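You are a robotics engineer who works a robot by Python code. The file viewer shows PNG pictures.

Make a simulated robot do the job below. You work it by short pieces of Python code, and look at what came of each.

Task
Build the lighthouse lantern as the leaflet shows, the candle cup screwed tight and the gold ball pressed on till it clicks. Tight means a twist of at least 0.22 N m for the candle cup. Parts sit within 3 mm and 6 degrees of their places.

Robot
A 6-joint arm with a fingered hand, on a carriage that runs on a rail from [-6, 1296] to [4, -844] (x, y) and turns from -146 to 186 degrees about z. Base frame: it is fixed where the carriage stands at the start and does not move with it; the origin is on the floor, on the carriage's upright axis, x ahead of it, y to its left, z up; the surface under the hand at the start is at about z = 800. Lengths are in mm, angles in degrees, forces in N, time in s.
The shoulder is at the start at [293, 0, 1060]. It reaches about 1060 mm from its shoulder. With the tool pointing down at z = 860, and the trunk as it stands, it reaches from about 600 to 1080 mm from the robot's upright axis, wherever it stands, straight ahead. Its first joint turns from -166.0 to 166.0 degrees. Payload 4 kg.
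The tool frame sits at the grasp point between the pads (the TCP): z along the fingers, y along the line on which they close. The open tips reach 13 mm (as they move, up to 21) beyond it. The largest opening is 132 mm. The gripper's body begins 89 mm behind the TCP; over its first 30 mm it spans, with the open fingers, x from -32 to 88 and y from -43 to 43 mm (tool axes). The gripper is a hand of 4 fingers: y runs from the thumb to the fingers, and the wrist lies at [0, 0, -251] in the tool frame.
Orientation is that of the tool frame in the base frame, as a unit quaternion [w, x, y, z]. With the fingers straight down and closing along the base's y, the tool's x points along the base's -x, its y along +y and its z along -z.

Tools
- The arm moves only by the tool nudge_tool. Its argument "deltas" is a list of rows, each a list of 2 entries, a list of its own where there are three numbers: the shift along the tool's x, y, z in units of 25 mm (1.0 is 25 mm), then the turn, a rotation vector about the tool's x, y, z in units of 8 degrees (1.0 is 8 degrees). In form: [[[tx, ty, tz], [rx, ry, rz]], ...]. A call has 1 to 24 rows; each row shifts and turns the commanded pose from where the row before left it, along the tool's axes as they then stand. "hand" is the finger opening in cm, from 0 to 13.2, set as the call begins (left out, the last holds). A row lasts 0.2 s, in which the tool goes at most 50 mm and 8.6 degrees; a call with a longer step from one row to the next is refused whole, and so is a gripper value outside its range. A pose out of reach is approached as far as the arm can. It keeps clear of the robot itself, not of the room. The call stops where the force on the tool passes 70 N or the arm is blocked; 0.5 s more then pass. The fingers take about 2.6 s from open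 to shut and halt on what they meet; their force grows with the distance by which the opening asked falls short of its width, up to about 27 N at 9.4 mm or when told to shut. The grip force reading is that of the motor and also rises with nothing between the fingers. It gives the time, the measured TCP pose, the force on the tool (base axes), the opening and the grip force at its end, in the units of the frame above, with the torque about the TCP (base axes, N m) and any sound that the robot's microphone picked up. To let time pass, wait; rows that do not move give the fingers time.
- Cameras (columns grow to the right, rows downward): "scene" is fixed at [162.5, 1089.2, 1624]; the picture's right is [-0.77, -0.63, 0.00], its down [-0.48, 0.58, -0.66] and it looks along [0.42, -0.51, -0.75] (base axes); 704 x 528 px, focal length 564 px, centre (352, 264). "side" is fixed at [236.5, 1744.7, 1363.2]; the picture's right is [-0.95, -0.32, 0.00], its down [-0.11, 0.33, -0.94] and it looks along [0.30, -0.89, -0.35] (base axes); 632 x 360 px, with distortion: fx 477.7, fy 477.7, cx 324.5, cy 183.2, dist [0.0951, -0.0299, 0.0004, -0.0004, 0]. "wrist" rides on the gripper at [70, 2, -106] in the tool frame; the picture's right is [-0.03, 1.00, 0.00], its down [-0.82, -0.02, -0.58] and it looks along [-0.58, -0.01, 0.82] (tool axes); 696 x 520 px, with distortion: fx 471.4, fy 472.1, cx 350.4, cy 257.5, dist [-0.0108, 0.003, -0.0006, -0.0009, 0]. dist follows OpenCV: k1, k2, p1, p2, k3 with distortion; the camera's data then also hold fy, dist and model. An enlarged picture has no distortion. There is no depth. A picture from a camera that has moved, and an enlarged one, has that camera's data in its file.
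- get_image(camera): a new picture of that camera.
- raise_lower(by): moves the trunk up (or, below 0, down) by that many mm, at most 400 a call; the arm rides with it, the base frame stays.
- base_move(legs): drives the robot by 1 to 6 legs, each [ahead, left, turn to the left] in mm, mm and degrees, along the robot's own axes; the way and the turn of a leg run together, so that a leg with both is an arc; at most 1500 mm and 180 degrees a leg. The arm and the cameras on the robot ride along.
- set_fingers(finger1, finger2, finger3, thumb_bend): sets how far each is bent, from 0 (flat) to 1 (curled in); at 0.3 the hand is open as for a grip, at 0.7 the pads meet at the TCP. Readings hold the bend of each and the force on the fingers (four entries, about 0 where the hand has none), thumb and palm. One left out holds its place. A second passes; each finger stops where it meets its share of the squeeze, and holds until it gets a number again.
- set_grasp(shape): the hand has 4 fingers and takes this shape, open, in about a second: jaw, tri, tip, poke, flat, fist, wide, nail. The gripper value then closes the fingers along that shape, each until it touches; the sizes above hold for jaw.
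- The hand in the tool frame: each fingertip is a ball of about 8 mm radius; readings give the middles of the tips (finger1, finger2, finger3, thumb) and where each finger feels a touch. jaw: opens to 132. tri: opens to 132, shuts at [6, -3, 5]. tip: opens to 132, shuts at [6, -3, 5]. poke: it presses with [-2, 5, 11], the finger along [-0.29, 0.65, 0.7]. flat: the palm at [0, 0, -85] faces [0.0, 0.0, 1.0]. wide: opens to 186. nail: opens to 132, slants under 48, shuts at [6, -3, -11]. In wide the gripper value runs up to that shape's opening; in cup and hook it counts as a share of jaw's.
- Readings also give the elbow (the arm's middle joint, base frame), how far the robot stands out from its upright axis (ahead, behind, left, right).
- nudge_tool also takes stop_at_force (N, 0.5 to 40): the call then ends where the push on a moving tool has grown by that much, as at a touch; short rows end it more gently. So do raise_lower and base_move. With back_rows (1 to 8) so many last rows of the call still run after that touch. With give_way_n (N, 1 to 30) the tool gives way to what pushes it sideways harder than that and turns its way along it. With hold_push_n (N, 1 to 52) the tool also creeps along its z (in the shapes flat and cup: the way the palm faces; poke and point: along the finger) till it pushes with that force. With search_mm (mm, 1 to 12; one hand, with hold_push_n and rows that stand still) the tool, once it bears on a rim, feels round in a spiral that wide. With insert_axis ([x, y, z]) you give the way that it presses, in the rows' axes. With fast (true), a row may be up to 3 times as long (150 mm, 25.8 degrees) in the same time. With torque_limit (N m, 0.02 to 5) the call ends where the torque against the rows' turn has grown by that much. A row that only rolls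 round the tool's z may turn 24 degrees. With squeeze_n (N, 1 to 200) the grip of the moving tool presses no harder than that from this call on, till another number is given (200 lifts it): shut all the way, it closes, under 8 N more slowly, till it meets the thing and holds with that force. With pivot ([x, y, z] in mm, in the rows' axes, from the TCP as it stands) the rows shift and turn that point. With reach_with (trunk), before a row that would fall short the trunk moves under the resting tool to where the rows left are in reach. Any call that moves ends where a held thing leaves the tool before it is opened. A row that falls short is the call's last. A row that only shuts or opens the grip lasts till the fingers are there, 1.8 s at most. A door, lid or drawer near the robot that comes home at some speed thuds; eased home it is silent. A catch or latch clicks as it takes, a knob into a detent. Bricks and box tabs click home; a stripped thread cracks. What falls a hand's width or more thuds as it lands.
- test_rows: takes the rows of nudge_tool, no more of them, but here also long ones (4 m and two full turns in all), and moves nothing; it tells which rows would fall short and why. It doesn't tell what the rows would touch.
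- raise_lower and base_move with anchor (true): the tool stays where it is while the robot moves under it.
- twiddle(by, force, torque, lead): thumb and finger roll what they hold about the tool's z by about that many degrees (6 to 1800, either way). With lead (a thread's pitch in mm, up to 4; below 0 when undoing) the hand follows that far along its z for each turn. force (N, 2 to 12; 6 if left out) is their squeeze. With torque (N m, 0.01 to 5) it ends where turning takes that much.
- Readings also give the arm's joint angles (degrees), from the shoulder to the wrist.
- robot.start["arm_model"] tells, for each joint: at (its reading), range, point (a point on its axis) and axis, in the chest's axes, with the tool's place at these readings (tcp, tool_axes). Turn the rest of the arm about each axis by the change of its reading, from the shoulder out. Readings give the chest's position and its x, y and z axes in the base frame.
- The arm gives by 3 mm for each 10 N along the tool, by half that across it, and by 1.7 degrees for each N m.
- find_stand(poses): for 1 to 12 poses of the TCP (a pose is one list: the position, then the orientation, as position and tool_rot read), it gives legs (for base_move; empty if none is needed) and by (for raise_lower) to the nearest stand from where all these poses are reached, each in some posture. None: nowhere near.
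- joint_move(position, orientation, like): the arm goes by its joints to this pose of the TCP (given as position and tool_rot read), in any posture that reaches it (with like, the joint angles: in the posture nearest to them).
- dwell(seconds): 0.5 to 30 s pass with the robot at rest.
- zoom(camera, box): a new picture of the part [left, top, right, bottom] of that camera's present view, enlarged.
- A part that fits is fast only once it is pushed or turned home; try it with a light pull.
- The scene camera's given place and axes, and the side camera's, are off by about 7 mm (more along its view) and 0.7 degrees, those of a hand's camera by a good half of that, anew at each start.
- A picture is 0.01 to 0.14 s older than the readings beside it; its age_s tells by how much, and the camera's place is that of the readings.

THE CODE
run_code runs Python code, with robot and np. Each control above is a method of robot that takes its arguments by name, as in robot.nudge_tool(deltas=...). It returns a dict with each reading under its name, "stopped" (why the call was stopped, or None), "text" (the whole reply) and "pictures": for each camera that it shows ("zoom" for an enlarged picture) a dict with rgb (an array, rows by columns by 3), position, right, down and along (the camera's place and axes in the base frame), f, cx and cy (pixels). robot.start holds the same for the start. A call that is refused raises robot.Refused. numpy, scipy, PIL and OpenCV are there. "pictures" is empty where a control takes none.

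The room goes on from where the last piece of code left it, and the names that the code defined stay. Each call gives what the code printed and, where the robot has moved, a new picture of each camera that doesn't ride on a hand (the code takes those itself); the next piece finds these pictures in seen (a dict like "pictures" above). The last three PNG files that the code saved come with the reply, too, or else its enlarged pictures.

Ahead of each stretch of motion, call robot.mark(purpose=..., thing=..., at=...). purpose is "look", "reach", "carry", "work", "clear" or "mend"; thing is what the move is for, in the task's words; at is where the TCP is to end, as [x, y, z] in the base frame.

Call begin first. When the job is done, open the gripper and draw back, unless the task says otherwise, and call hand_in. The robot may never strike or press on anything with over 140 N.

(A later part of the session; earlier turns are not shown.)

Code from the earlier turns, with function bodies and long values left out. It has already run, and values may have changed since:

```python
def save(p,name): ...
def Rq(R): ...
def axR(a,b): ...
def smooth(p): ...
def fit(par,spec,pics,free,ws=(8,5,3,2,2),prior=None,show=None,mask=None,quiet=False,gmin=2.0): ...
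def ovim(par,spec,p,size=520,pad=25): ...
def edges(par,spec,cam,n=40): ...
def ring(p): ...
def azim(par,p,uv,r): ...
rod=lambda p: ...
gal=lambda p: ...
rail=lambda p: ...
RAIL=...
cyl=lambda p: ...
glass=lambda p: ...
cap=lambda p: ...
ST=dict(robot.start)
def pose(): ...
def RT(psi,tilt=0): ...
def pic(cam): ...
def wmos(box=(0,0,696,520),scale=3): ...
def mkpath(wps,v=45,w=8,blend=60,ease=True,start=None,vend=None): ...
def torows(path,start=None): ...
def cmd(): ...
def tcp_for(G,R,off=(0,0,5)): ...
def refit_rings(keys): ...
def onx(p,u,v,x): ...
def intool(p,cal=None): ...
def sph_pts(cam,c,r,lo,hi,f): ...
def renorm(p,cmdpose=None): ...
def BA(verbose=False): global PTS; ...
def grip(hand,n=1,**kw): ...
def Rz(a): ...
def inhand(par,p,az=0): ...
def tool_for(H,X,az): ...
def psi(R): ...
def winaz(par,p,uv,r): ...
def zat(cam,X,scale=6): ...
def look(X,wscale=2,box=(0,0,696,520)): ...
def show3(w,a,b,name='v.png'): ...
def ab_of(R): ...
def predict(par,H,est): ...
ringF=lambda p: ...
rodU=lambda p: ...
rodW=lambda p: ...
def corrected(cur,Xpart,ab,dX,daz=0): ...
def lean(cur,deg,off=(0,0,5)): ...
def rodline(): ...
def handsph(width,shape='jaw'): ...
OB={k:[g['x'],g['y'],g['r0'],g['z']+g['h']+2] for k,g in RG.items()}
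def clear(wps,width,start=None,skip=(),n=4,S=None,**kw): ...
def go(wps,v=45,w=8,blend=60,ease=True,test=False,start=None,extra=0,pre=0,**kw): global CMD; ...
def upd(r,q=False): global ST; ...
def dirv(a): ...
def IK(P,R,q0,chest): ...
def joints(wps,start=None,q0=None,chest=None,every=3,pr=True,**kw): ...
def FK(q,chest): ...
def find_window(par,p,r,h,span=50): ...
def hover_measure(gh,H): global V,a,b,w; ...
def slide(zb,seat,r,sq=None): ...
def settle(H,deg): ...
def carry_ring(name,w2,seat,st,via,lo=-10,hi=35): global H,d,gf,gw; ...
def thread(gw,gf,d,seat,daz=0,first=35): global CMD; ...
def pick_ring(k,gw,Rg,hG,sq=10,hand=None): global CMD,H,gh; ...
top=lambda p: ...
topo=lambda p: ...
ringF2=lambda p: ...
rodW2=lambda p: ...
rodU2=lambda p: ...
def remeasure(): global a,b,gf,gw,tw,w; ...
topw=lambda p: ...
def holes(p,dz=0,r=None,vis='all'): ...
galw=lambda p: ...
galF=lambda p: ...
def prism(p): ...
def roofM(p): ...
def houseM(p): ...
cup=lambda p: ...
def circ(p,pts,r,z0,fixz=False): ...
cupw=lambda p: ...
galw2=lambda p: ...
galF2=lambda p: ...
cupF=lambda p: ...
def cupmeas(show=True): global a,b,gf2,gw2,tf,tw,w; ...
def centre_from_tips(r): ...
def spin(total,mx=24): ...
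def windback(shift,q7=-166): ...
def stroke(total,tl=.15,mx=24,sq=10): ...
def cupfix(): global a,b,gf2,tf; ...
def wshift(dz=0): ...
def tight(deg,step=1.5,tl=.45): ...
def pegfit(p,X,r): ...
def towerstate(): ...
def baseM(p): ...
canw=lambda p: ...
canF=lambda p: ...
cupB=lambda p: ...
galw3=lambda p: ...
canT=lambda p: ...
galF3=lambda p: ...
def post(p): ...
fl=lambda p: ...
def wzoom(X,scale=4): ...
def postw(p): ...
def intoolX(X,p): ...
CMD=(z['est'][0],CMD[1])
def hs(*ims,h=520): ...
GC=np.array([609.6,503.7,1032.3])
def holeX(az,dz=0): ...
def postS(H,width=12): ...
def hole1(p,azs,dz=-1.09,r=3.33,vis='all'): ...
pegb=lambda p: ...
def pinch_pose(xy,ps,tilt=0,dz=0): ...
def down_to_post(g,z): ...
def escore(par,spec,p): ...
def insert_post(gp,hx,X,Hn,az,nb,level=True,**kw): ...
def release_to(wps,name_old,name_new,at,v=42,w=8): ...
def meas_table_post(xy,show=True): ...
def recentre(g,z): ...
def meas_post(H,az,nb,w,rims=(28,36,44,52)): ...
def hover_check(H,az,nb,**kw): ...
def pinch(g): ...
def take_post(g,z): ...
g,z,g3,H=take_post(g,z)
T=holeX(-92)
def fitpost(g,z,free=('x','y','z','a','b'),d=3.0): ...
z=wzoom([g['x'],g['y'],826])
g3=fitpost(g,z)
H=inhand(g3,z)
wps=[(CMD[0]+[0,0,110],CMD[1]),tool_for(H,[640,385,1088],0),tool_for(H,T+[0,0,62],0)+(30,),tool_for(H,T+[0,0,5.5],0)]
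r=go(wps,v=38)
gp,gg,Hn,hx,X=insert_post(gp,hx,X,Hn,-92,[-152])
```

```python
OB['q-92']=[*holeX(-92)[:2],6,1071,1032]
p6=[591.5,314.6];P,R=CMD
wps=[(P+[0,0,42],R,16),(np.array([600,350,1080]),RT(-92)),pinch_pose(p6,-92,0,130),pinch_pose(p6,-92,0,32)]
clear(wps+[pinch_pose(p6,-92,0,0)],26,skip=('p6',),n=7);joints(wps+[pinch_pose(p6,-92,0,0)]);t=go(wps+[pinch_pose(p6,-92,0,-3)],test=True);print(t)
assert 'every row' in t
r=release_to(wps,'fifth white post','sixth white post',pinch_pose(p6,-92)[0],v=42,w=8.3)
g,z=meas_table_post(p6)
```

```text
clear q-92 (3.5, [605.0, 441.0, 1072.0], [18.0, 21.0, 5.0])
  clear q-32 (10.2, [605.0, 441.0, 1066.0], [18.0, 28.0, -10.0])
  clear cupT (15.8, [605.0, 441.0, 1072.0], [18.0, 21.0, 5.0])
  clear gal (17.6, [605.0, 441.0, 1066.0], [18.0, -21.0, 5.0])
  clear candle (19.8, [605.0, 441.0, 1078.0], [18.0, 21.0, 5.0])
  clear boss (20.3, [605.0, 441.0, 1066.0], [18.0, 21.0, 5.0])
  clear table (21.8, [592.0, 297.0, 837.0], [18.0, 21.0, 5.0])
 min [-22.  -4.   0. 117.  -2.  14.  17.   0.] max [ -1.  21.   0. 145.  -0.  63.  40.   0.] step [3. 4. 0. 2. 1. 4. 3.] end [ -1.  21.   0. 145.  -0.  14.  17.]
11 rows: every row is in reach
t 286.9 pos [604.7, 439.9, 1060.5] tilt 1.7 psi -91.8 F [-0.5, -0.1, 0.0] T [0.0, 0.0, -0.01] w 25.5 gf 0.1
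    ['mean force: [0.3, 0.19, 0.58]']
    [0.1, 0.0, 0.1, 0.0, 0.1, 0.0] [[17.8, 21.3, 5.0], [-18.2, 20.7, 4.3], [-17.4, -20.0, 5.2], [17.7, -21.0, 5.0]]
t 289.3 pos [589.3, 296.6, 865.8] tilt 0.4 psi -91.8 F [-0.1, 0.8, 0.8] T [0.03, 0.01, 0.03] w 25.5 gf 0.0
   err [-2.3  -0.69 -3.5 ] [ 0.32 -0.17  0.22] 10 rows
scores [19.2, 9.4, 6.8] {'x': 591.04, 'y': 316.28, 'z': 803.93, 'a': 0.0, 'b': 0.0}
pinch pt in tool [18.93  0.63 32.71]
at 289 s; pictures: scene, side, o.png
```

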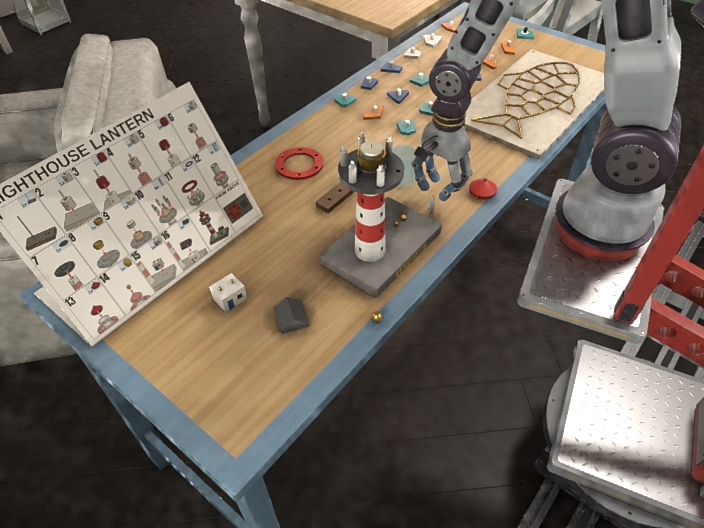

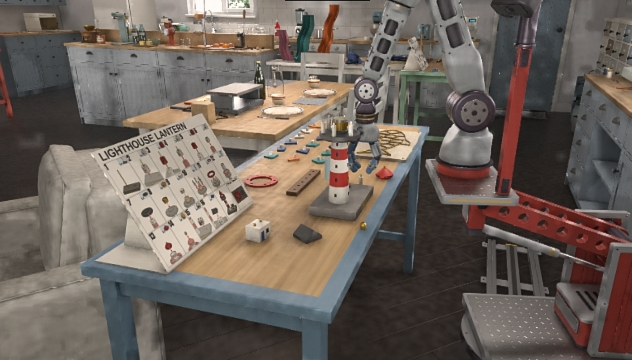

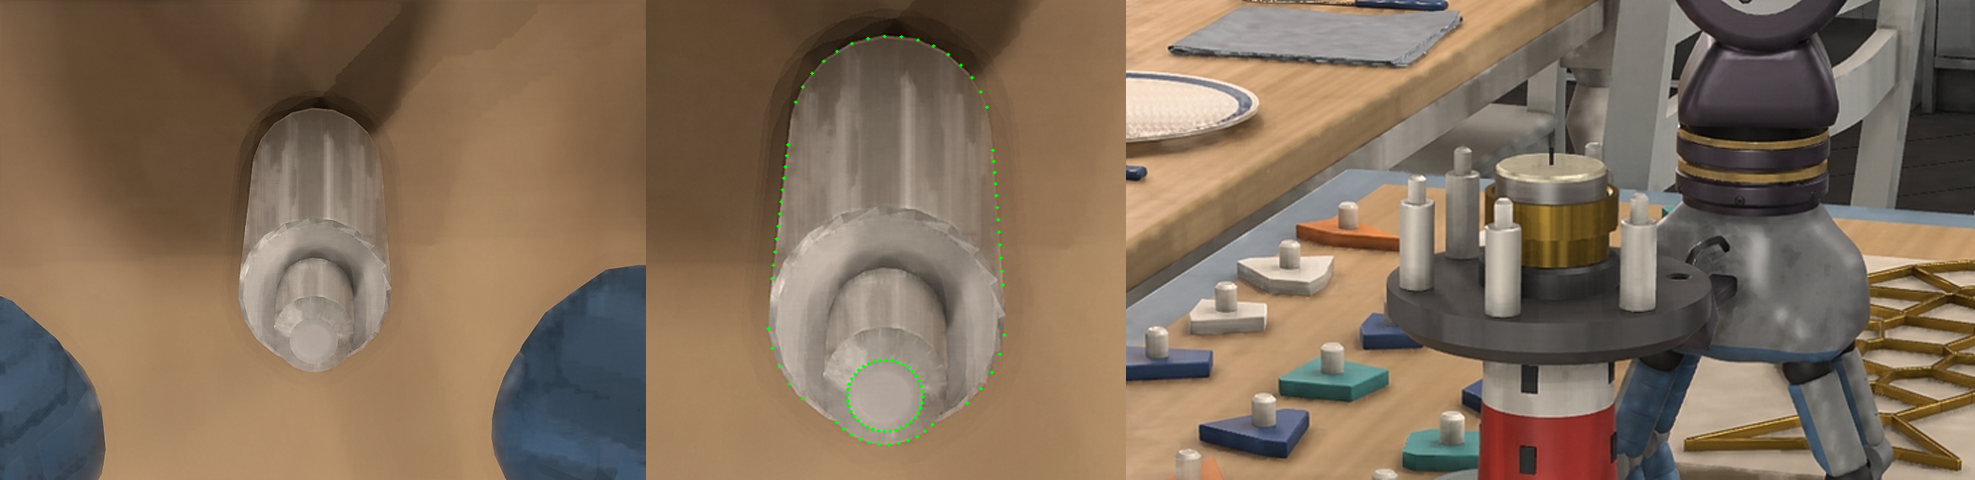

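```python
g,z,g3,H=take_post(g,z);OB.pop('p6',None)
T=holeX(-152)
wps=[(CMD[0]+[0,0,60],CMD[1]),tool_for(H,[570,400,1092],-40),tool_for(H,T+[0,0,62],-60)+(30,),tool_for(H,T+[0,0,5.5],-60)]
clear(wps,12,S=postS(H),n=8);joints(wps);print(go(wps,test=True))
```

```text
t 290.6 pos [592.3, 298.9, 841.5] tilt 0.4 psi -91.8 F [-0.2, 0.3, 0.1] T [0.03, 0.02, 0.01] w 25.5 gf 0.0
   err [-0.75 -0.12 -0.4 ] [ 0.32 -0.17  0.22] 4 rows
scores [20.2, 20.2, 20.2] {'x': 590.52, 'y': 316.01, 'z': 801.73, 'a': 0.0, 'b': 0.0}
pinch pt in tool [16.78 -3.32  9.23]
t 291.3 pos [589.7, 298.7, 838.6] tilt 0.4 psi -91.8 F [0.4, 0.9, 0.5] T [-0.01, 0.02, 0.03] w 25.5 gf 0.0
   err [-0.72  0.11  0.64] [ 0.32 -0.17  0.22] 2 rows
scores [20.8, 20.8, 20.8] {'x': 590.43, 'y': 315.65, 'z': 802.12, 'a': 0.0, 'b': 0.0}
pinch pt in tool [17.02 -0.75  5.37]
t 292.6 pos [589.9, 298.7, 838.7] tilt 0.4 psi -91.8 F [-0.4, -0.5, 0.2] T [0.03, -0.02, 0.01] w 2.3 gf 6.1
    ['mean force: [0.03, 0.0, 0.16]']
    [1.7, 0.1, 0.0, 0.0, 1.7, 0.1] [[17.7, 14.2, 6.3], [-17.8, 7.3, 5.4], [-17.9, -6.8, 6.2], [18.6, -11.1, 5.6]]
t 293.1 pos [589.9, 298.7, 838.6] tilt 0.4 psi -91.8 F [-0.1, 0.0, 0.1] T [0.01, 0.02, -0.03] w 4.1 gf 9.7
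    ['mean force: [0.11, 0.21, 0.27]']
    [9.2, 0.0, 0.1, 0.0, 9.1, 0.0] [[18.2, 13.0, 4.5], [-18.0, 5.5, 4.0], [-17.9, -5.0, 4.9], [19.5, -9.9, 5.5]]
scores [17.9, 17.9, 17.9, 17.9, 17.9] {'x': 591.64, 'y': 315.08, 'z': 802.51, 'a': 0.45, 'b': 1.26}
H [16.33  0.26 35.98]
  clear gal (4.8, [554.0, 475.0, 1074.0], [16.0, 0.0, 33.0])
  clear table (6.9, [590.0, 299.0, 844.0], [16.0, 0.0, 33.0])
  clear cupT (13.4, [554.0, 475.0, 1074.0], [18.0, 14.0, 5.0])
  clear q148 (14.6, [554.0, 475.0, 1074.0], [18.0, -21.0, -10.0])
  clear q-92 (16.5, [554.0, 475.0, 1074.0], [18.0, 17.0, -2.0])
  clear boss (17.0, [554.0, 475.0, 1074.0], [16.0, 1.0, 22.0])
  clear candle (17.2, [554.0, 475.0, 1074.0], [18.0, 14.0, 5.0])
  clear base2 (27.6, [590.0, 299.0, 844.0], [18.0, 14.0, 5.0])
 min [-30.  -9.   0. 117.  -2.  19.  18.   0.] max [ -1.  17.   0. 144.  -0.  68. 108.   0.] step [2. 4. 0. 2. 0. 4. 6.] end [-30.  -0.   0. 121.  -2.  60. 108.]
12 rows: every row is in reach
at 293 s; pictures: scene, side, o.png
```

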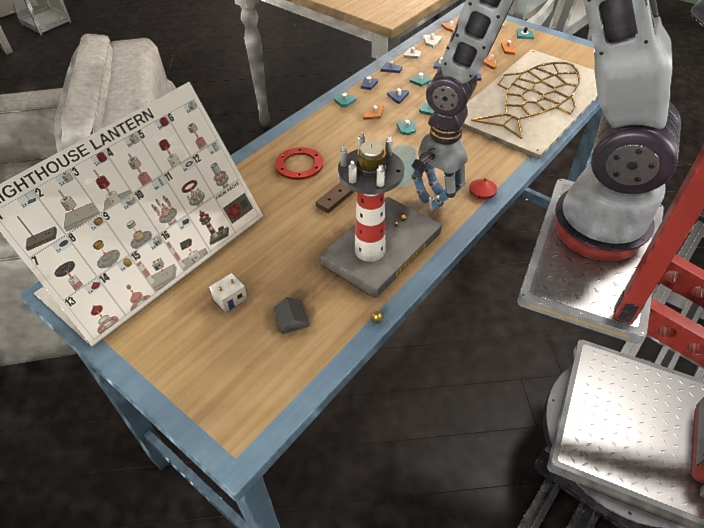

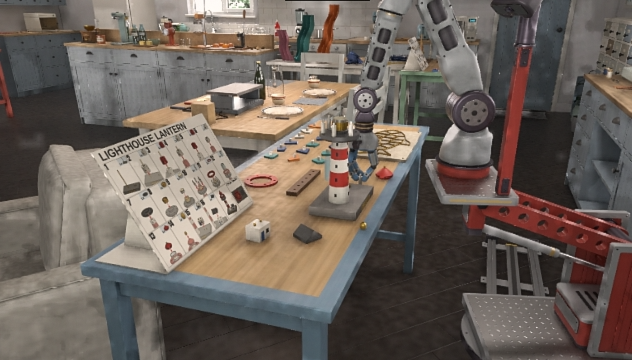

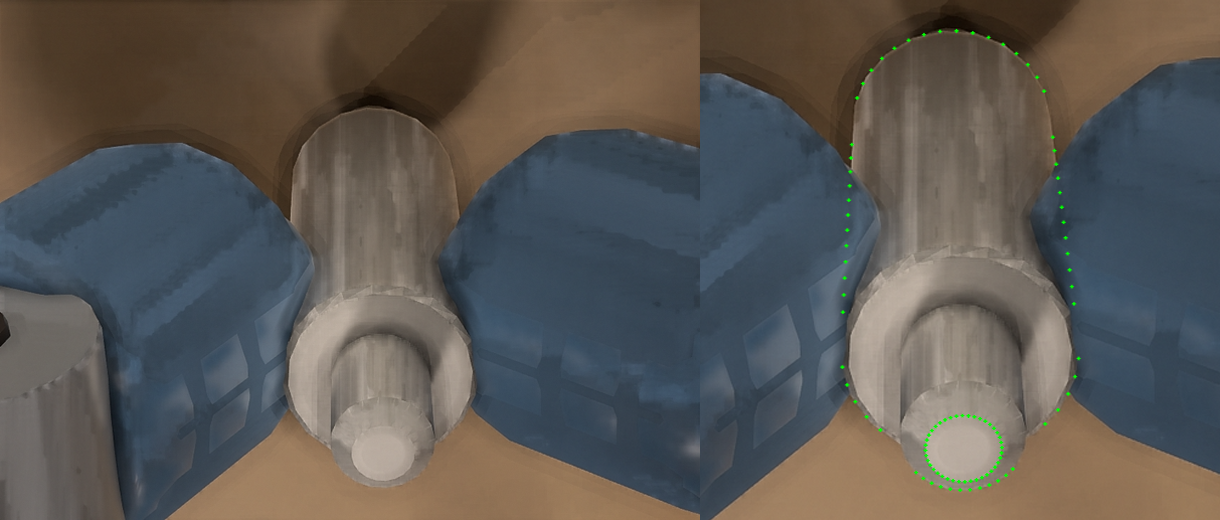

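```python
robot.mark(purpose='carry',thing='sixth white post',at=tool_for(H,T+[0,0,-9],-60)[0].round().tolist())
r=go(wps,v=38);print(r['finger forces'])
gp,gg,Hn,hx,X=hover_check(H,-152,[])
```

```text
t 296.4 pos [551.7, 474.2, 1074.4] tilt 1.3 psi -151.5 F [0.8, 0.0, 0.3] T [0.0, 0.0, 0.01] w 4.0 gf 10.2
   err [-2.45 -1.27  0.58] [0.17 0.1  0.27] 14 rows
[9.2, 0.0, 0.1, 0.0, 9.0, 0.0]
scores [18.1, 18.1, 18.1, 12.7, 12.2] {'x': 567.8, 'y': 481.12, 'z': 1037.85, 'a': -0.01, 'b': -0.25}
{'x': 607.72, 'y': 505.09, 'z': 1031.62, 'ph': 27.9} med 0.25 n [78]
wrist: hole-post [-0.73  2.44 -6.23] tilt -0.0 -0.2 H [16.14  0.59 36.46]
at 296 s; pictures: scene, side, v.png, o.png
```

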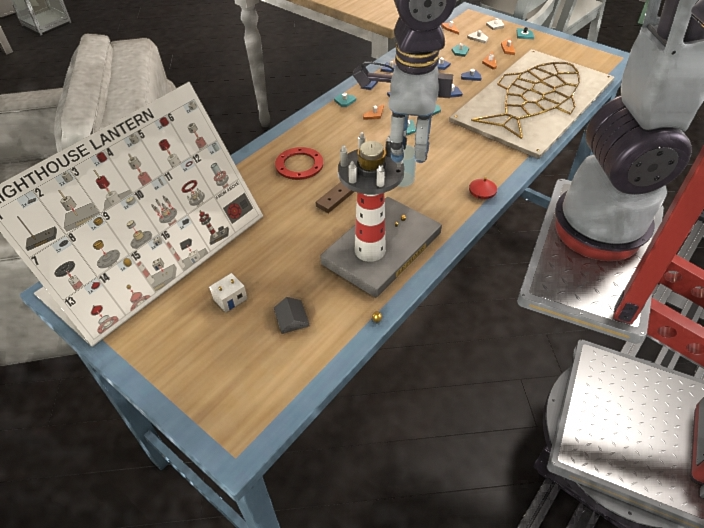

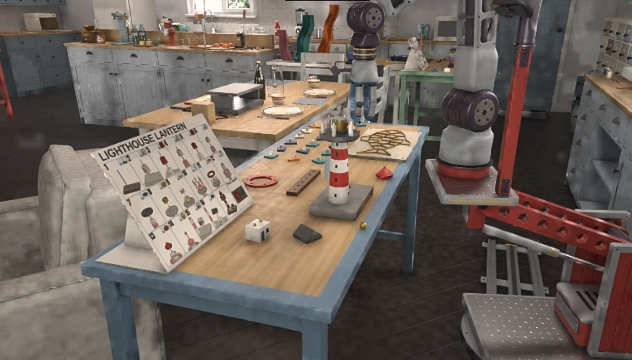

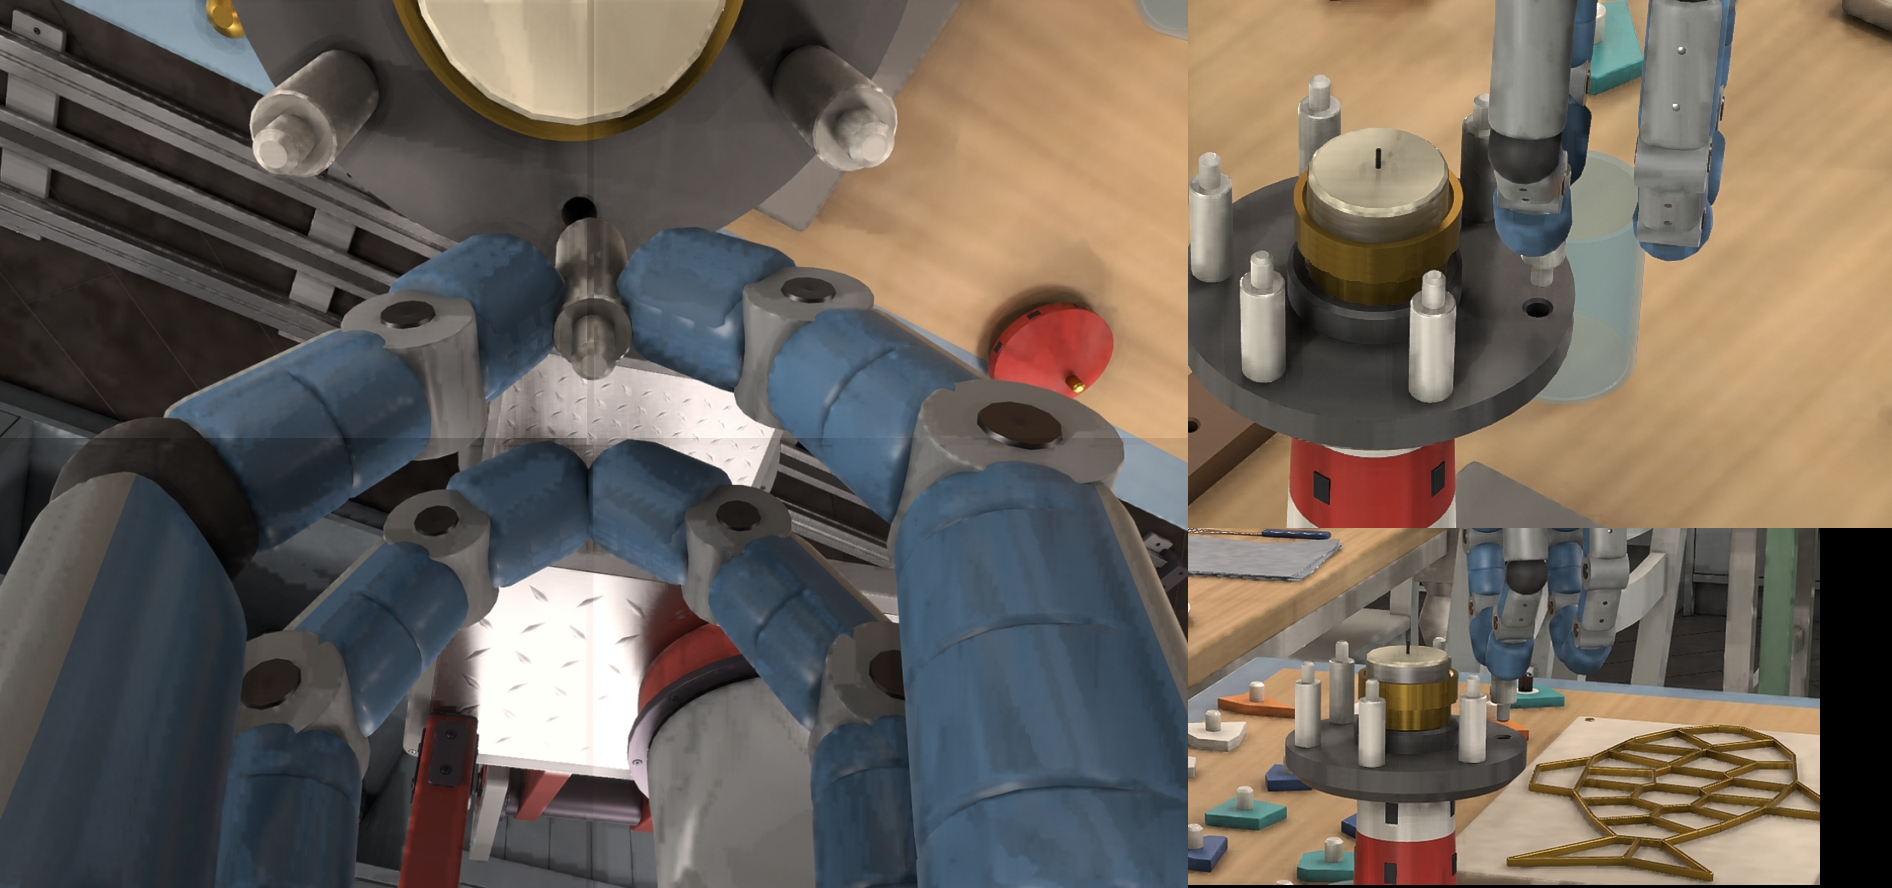

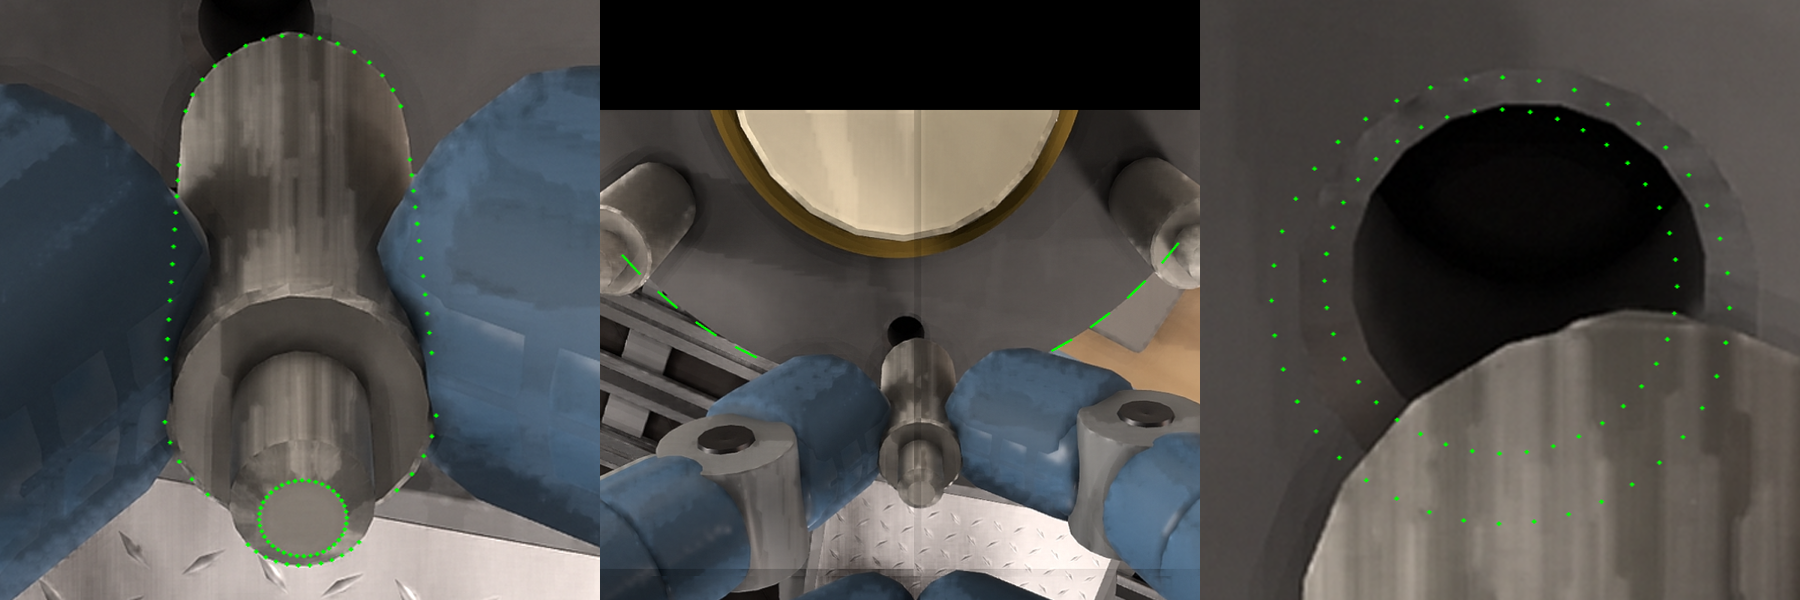

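```python
hx=hx+CMD[1]@np.array([0.1,0.53,0])
gp,gg,Hn,hx,X=insert_post(gp,hx,X,Hn,-152,[])
```

```text
t 298.2 pos [552.5, 477.3, 1059.1] tilt 1.2 psi -151.5 F [-1.5, -0.5, 0.3] T [-0.04, -0.02, 0.01] w 4.0 gf 9.8
    ["stopped in row 5: the force on the tool changed by as much as was asked; the commanded pose now lies on the row's line, as far along as the tool got"]
[10.0, 0.0, 0.1, 0.0, 9.3, 0.0]
scores [17.0, 17.0, 17.0, 17.0, 11.5] {'x': 566.86, 'y': 482.74, 'z': 1022.96, 'a': -2.62, 'b': 1.11}
{'x': 607.47, 'y': 504.2, 'z': 1031.56, 'ph': 27.9} med 0.22 n [69]
wrist: hole-post [-0.04 -0.07  8.6 ] tilt -2.6 1.1 H [14.53  1.4  36.05]
at 298 s; pictures: scene, side, v.png, o.png
```

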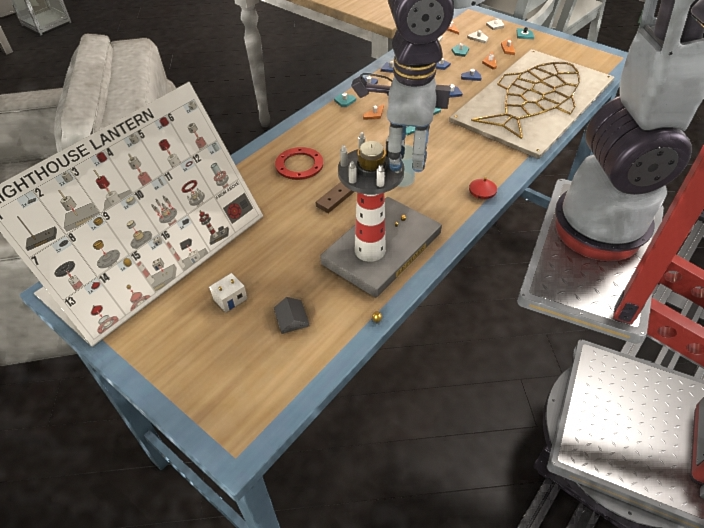

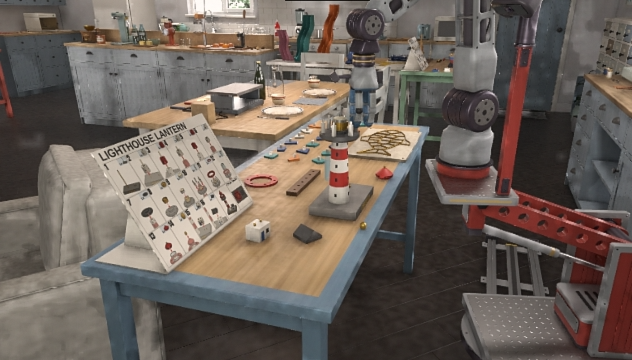

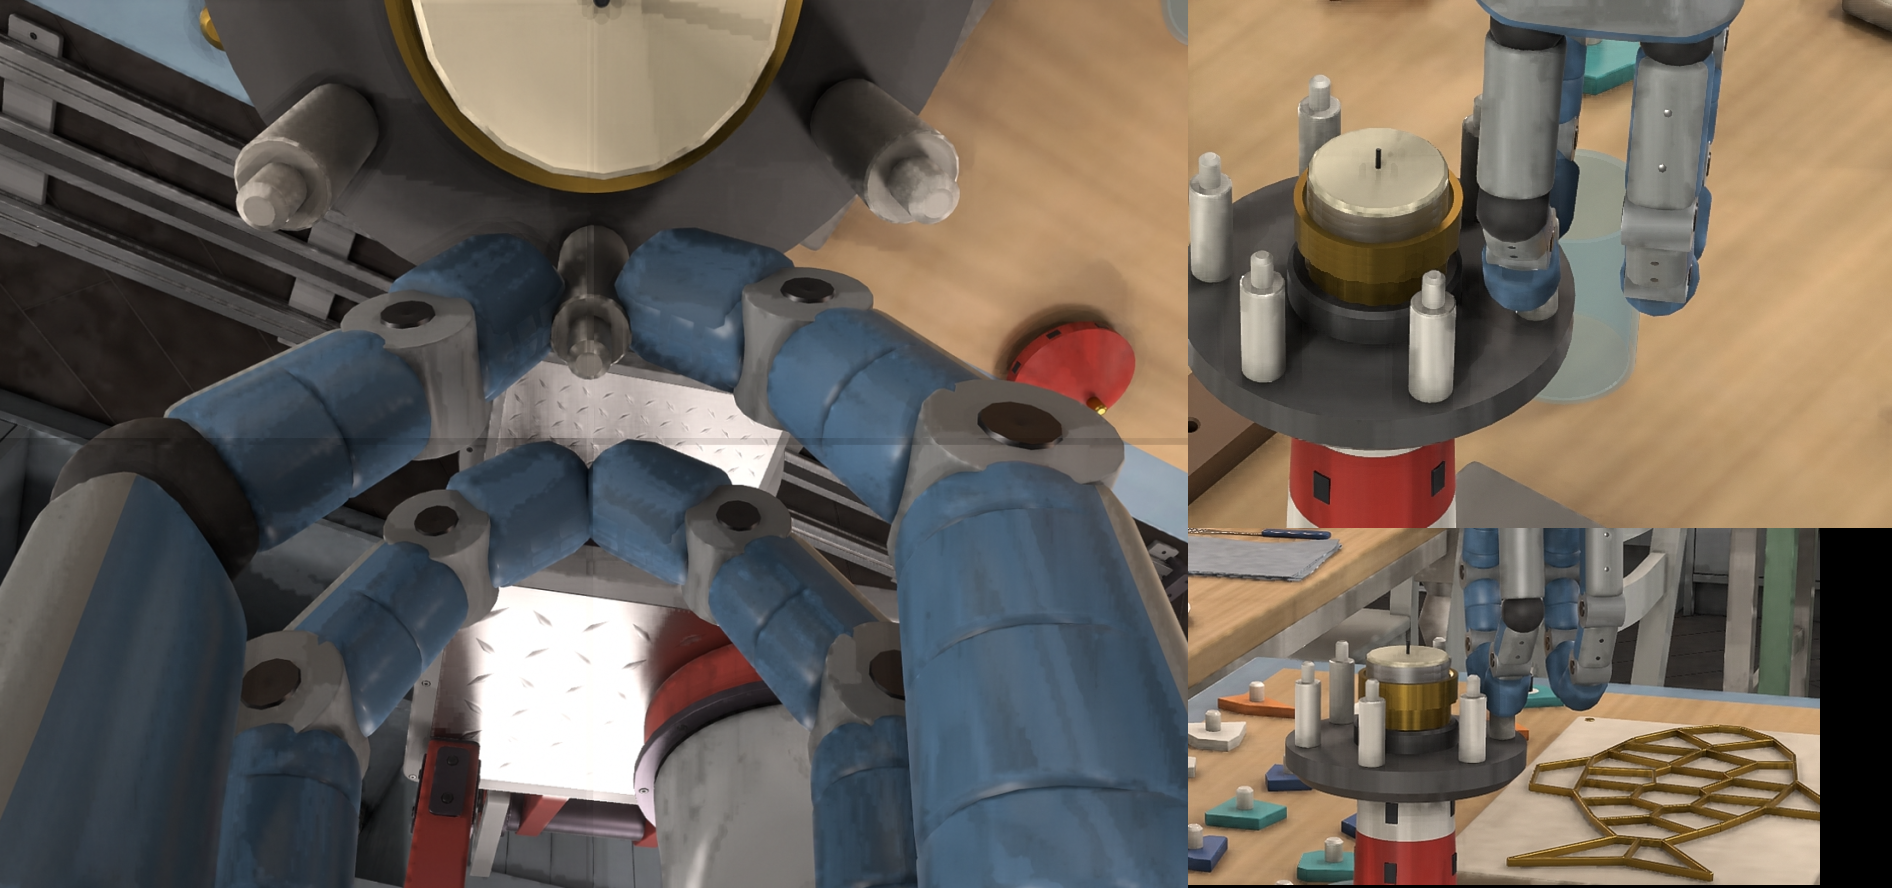

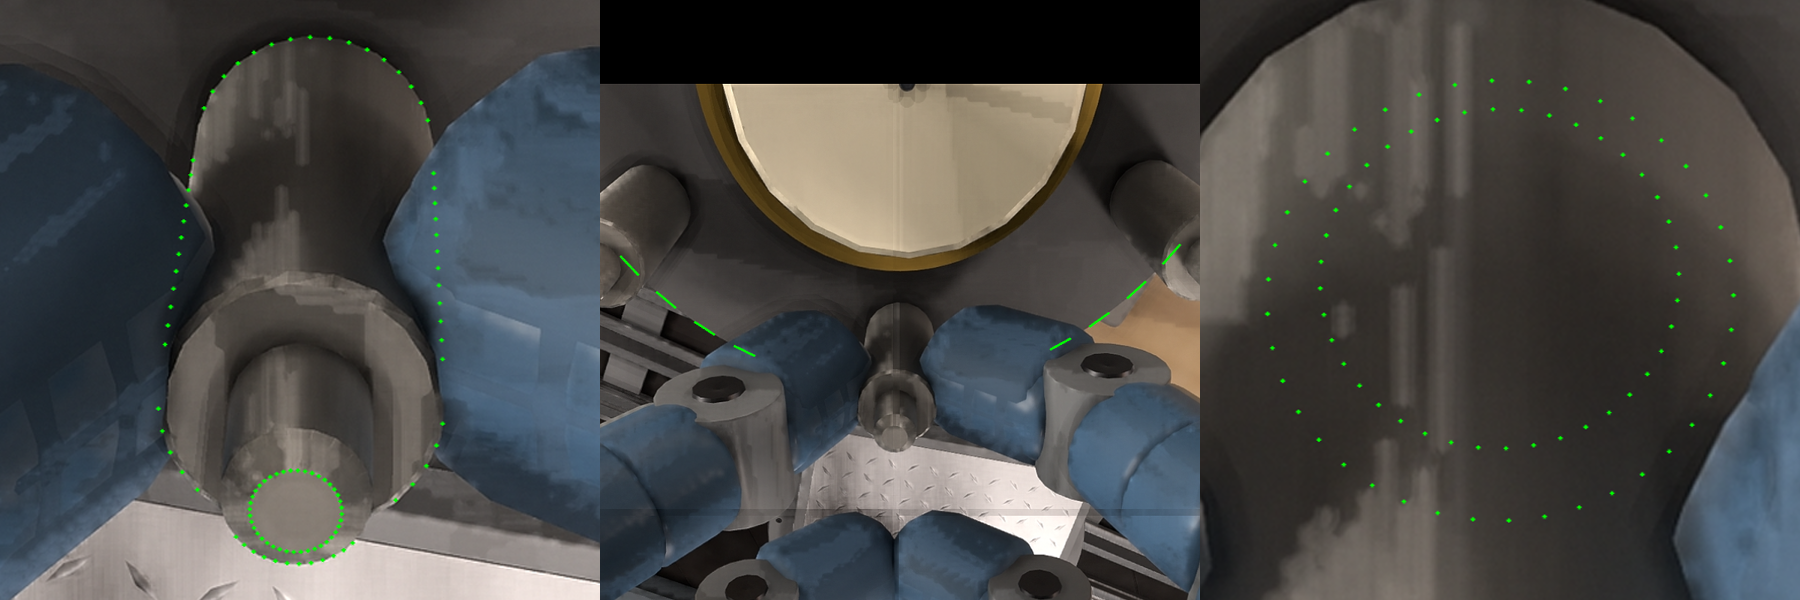

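```python
a=zat('scene',[924,369,805]);b=zat('side',[924,369,805])
print(RAIL)
RL=fit(RAIL,rail,[a,b],['x','y','z','ph'],ws=(8,5,3,2));RL=fit(RL,rail,[a,b],['x','y','z','ph','R','t','ri','r6','R6'],ws=(3,2,2))
save(hs(ovim(RL,rail,a,size=800),ovim(RL,rail,b,size=800),h=800),'o.png')
```

```text
{'a': 0, 'b': 0, 'x': np.float64(926.0873541055876), 'y': np.float64(368.7942485655393), 'z': np.float64(809.3529926198574), 'R': np.float64(55.70724612136165), 't': np.float64(7.506366124068413), 'ri': np.float64(36.010730220615514), 'r6': np.float64(3.7309835494098778), 'R6': np.float64(45.99189698297207), 'ph': np.float64(11.974865393844286)}
{'x': 923.73, 'y': 370.72, 'z': 808.71, 'ph': 12.0} med 0.47 n [190, 182]
{'x': 923.56, 'y': 370.87, 'z': 808.77, 'ph': 12.03, 'R': 55.86, 't': 7.17, 'ri': 35.9, 'r6': 3.59, 'R6': 45.94} med 0.45 n [189, 178]
at 298 s; pictures: o.png
```

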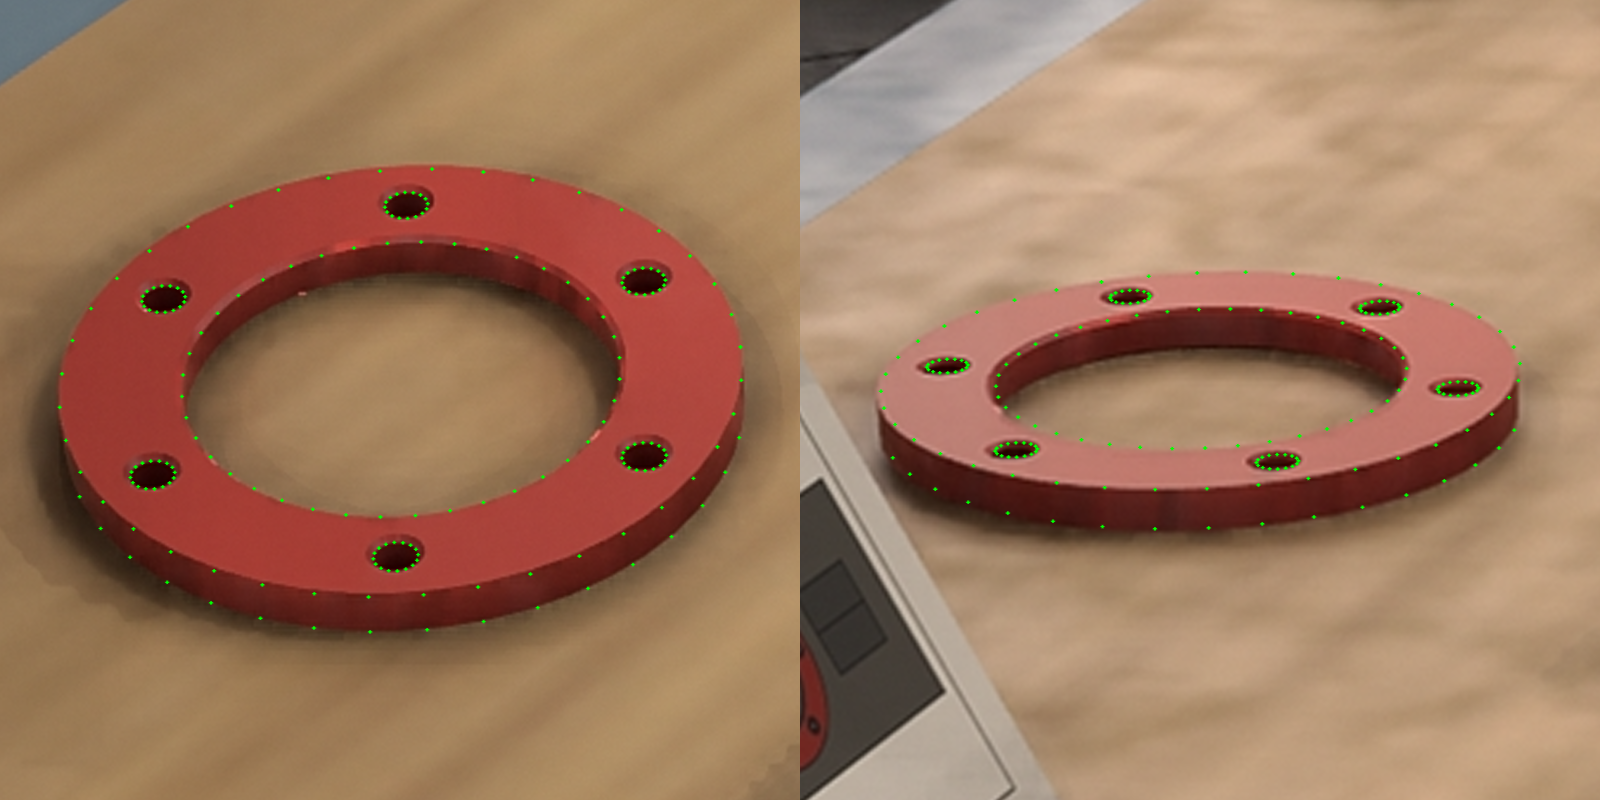

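```python
OB['q-152']=[*holeX(-152)[:2],6,1071,1032]
P,R=CMD;RC=np.array([923.6,370.6,809.0]);Rr=RT(-108)
wps=[(P+[0,0,62],R,25),(np.array([760,425,1125]),RT(-128)),(RC+[0,0,150],Rr),(RC+[0,0,38],Rr)]
clear(wps,60,n=4);clear(wps[1:],130,start=wps[0][:2],n=4);joints(wps);t=go(wps,test=True);print(t)
assert 'every row' in t
robot.mark(purpose='clear',thing='sixth white post',at=np.round(wps[0][0]).tolist());grip(2.6)
robot.mark(purpose='reach',thing='red rail ring',at=(RC+[0,0,5]).round().tolist())
r=go(wps,v=44,hand=12.8)
w,a,b=look(RC);show3(w,a,b)
railw=lambda p:[('c',0,p['R'],(-50,50)),('c',0,p['R'],(150,210)),('c',-.7,p['ri'],'all')]+[('c',-1.0,p['r6'],'all',46*np.cos(np.radians(p['ph']+60*i)),46*np.sin(np.radians(p['ph']+60*i))) for i in range(6)]
rw=fit(dict(RL,z=809.3),railw,[w],['x','y'],ws=(24,16,10));rw=fit(rw,railw,[w],['x','y','z','ph'],ws=(8,5,3,2))
print(intoolX([rw['x'],rw['y'],rw['z']],w),ST['fingertips']);save(hs(ovim(rw,railw,w,size=900),zat('side',GC+[0,0,15])['rgb'],h=700),'o.png')
```

```text
clear q-92 (5.9, [552.0, 477.0, 1065.0], [18.0, 41.0, -2.0])
  clear q148 (6.5, [552.0, 477.0, 1065.0], [18.0, -38.0, 5.0])
  clear gal (17.1, [552.0, 477.0, 1065.0], [18.0, -38.0, 5.0])
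  clear q-152 (19.1, [552.0, 477.0, 1071.0], [18.0, 38.0, 5.0])
  clear wick (29.6, [668.0, 448.0, 1123.0], [-18.0, -73.0, 5.0])
  clear table (31.5, [924.0, 371.0, 847.0], [18.0, 73.0, 5.0])
  clear candle (33.1, [639.0, 456.0, 1123.0], [18.0, -73.0, 5.0])
  clear q148 (35.0, [593.0, 467.0, 1122.0], [18.0, -73.0, 5.0])
 min [-30.  -2.   0.  79.  -2.  50.  32.   0.] max [  1.  49.   0. 121.   0.  70. 108.   0.] step [3. 2. 0. 3. 0. 3. 5.] end [ 1. 49.  0. 81. -0. 50. 32.]
16 rows: every row is in reach
t 299.6 pos [552.4, 477.4, 1058.8] tilt 1.2 psi -151.5 F [0.5, 0.4, 0.4] T [0.0, -0.04, 0.01] w 26.7 gf 0.0
    ['mean force: [-0.15, -0.07, 0.58]']
    [0.0, 0.0, 0.1, 0.1, 0.0, 0.0] [[18.1, 20.2, 4.7], [-17.9, 20.4, 4.4], [-18.5, -21.3, 4.3], [18.7, -21.3, 4.6]]
t 303.3 pos [924.2, 370.3, 843.8] tilt 0.2 psi -107.8 F [0.6, 0.6, 1.2] T [-0.02, -0.03, -0.02] w 129.5 gf 0.1
   err [ 0.6 -0.3 -3.2] [-0.13  0.19  0.18] 16 rows
{'x': 922.23, 'y': 369.34} med 0.71 n [153]
{'x': 922.34, 'y': 369.51, 'z': 809.72, 'ph': 11.94} med 0.37 n [151]
[-2.   -1.58 35.36] [[18.0, 72.0, 5.5], [-18.3, 72.3, 5.8], [-18.2, -71.6, 5.1], [18.3, -73.0, 5.3]]
at 303 s; pictures: scene, side, v.png, o.png
```

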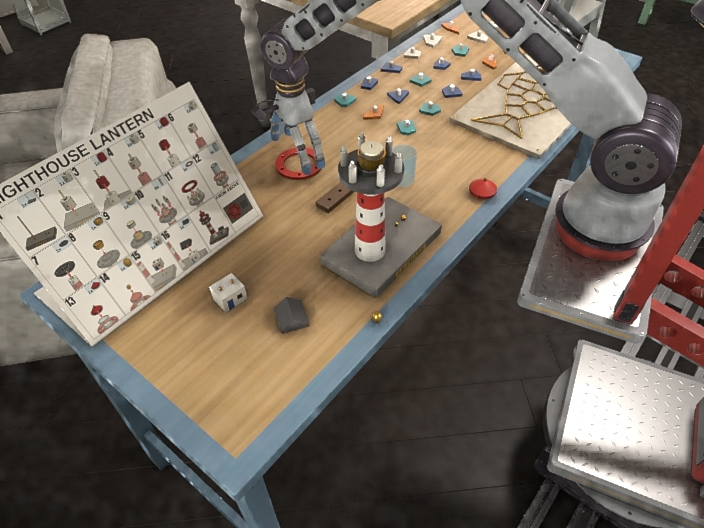

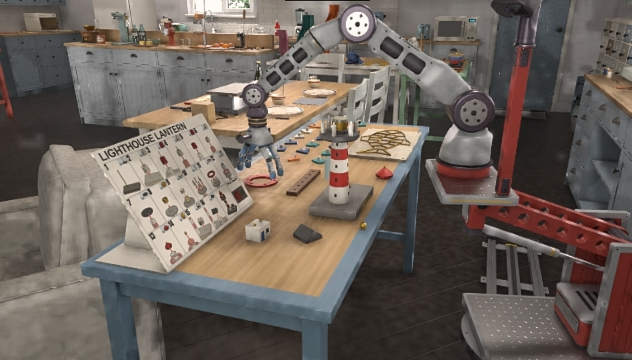

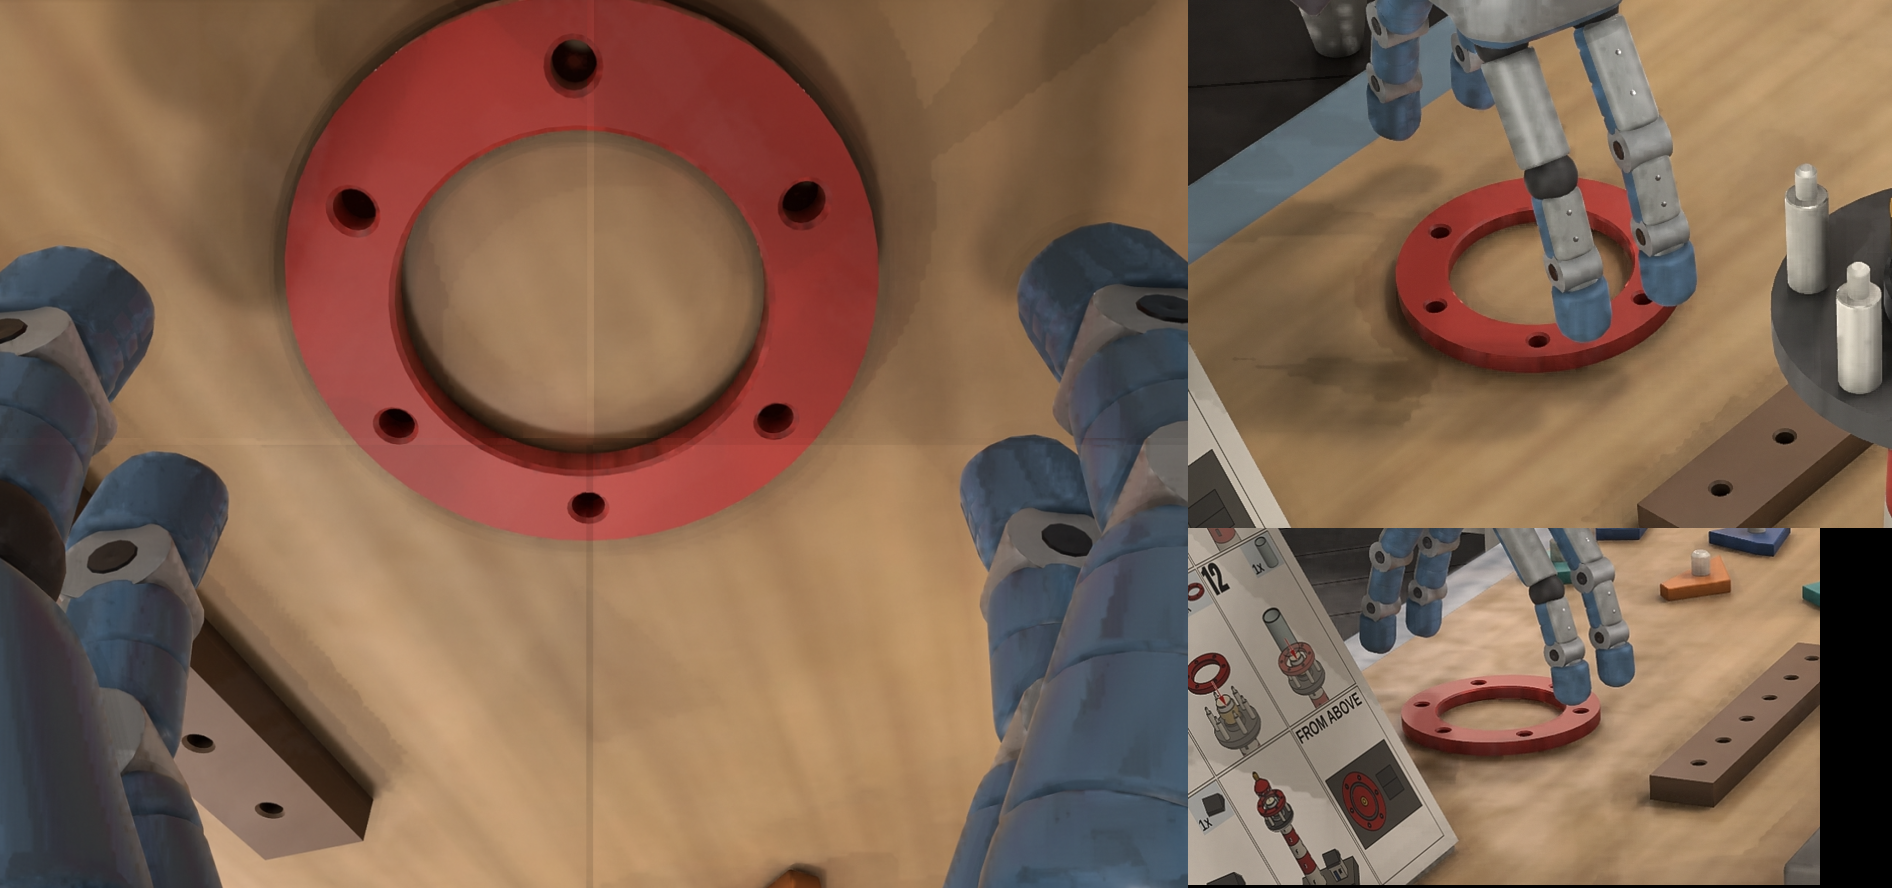

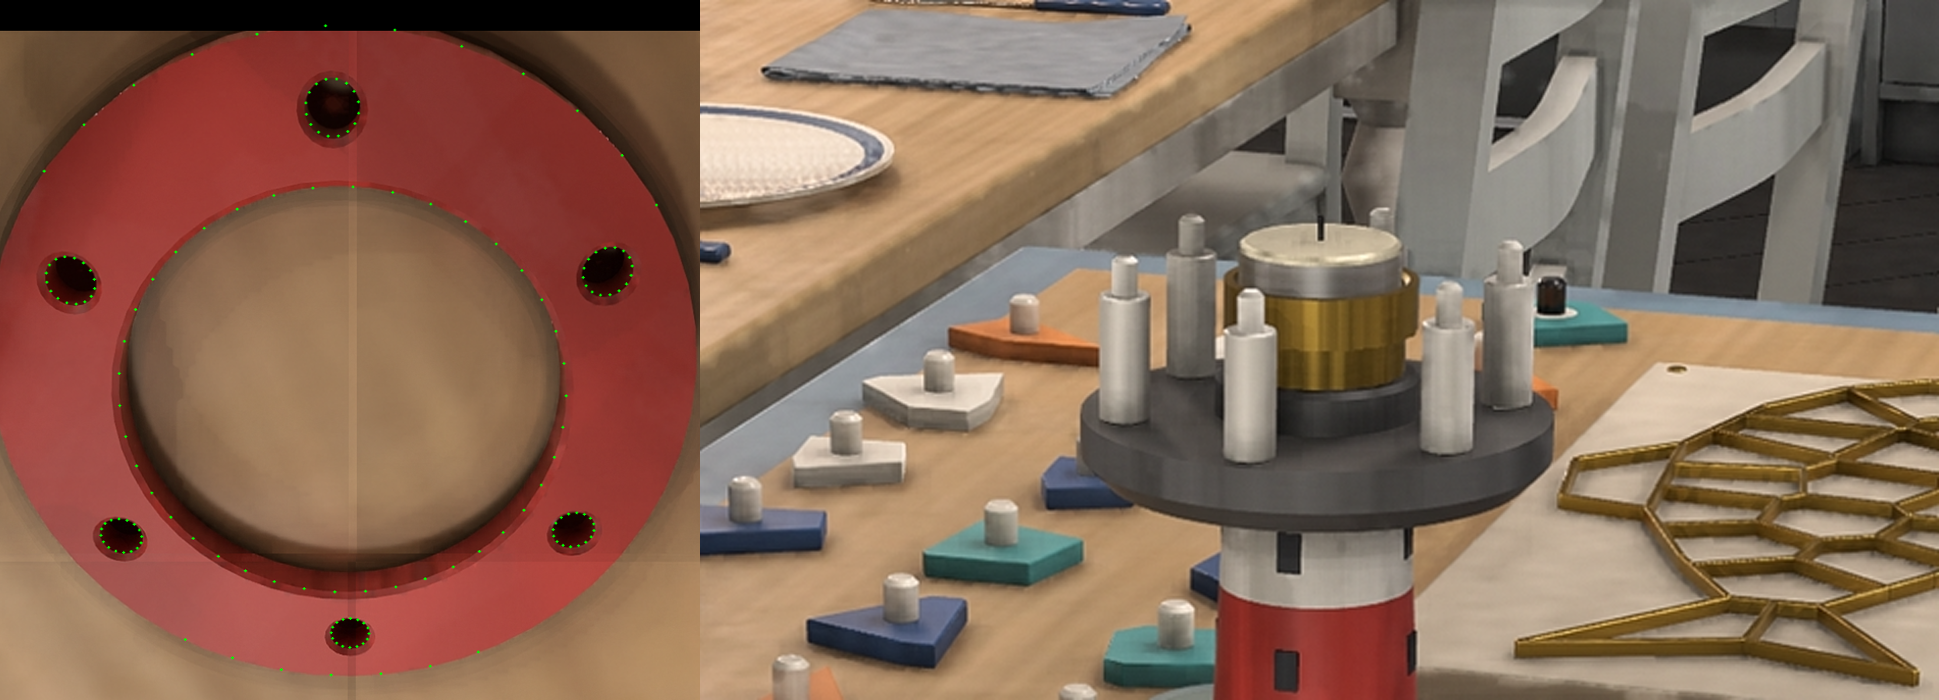

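```python
P,R=CMD;d=R@np.array([-1.15,-1.08,0])
r=go([(P+d+[0,0,-12],R,6),(P+d+[0,0,-34],R)],v=5,ease=False,stop_at_force=2.5)
print(r['fingertips'],r['finger forces'],r.get('touch'))
w,a,b=look(RC);show3(w,a,b)
rw=fit(rw,railw,[w],['x','y'],ws=(24,16,10));rw=fit(rw,railw,[w],['x','y','z','ph'],ws=(8,5,3,2))
print(intoolX([rw['x'],rw['y'],rw['z']],w))
```

```text
t 305.5 pos [923.6, 372.4, 811.9] tilt 0.2 psi -107.8 F [0.5, -0.3, 1.7] T [0.0, -0.03, 0.01] w 128.0 gf 0.1
    ["stopped in row 7: the force on the tool changed by as much as was asked; the commanded pose now lies on the row's line, as far along as the tool got"]
[[18.0, 72.0, 5.5], [-19.1, 70.9, 5.3], [-18.2, -71.6, 5.1], [18.0, -71.9, 4.6]] [0.4, 0.1, 0.2, 0.1, 0.2, 0.0] [[17.6, 72.1, 13.4], None, None, None]
{'x': 922.18, 'y': 370.4} med 2.26 n [155]
{'x': 922.41, 'y': 369.55, 'z': 808.02, 'ph': 11.95} med 0.48 n [152]
[-3.52 -0.18  3.86]
at 306 s; pictures: scene, side, v.png
```

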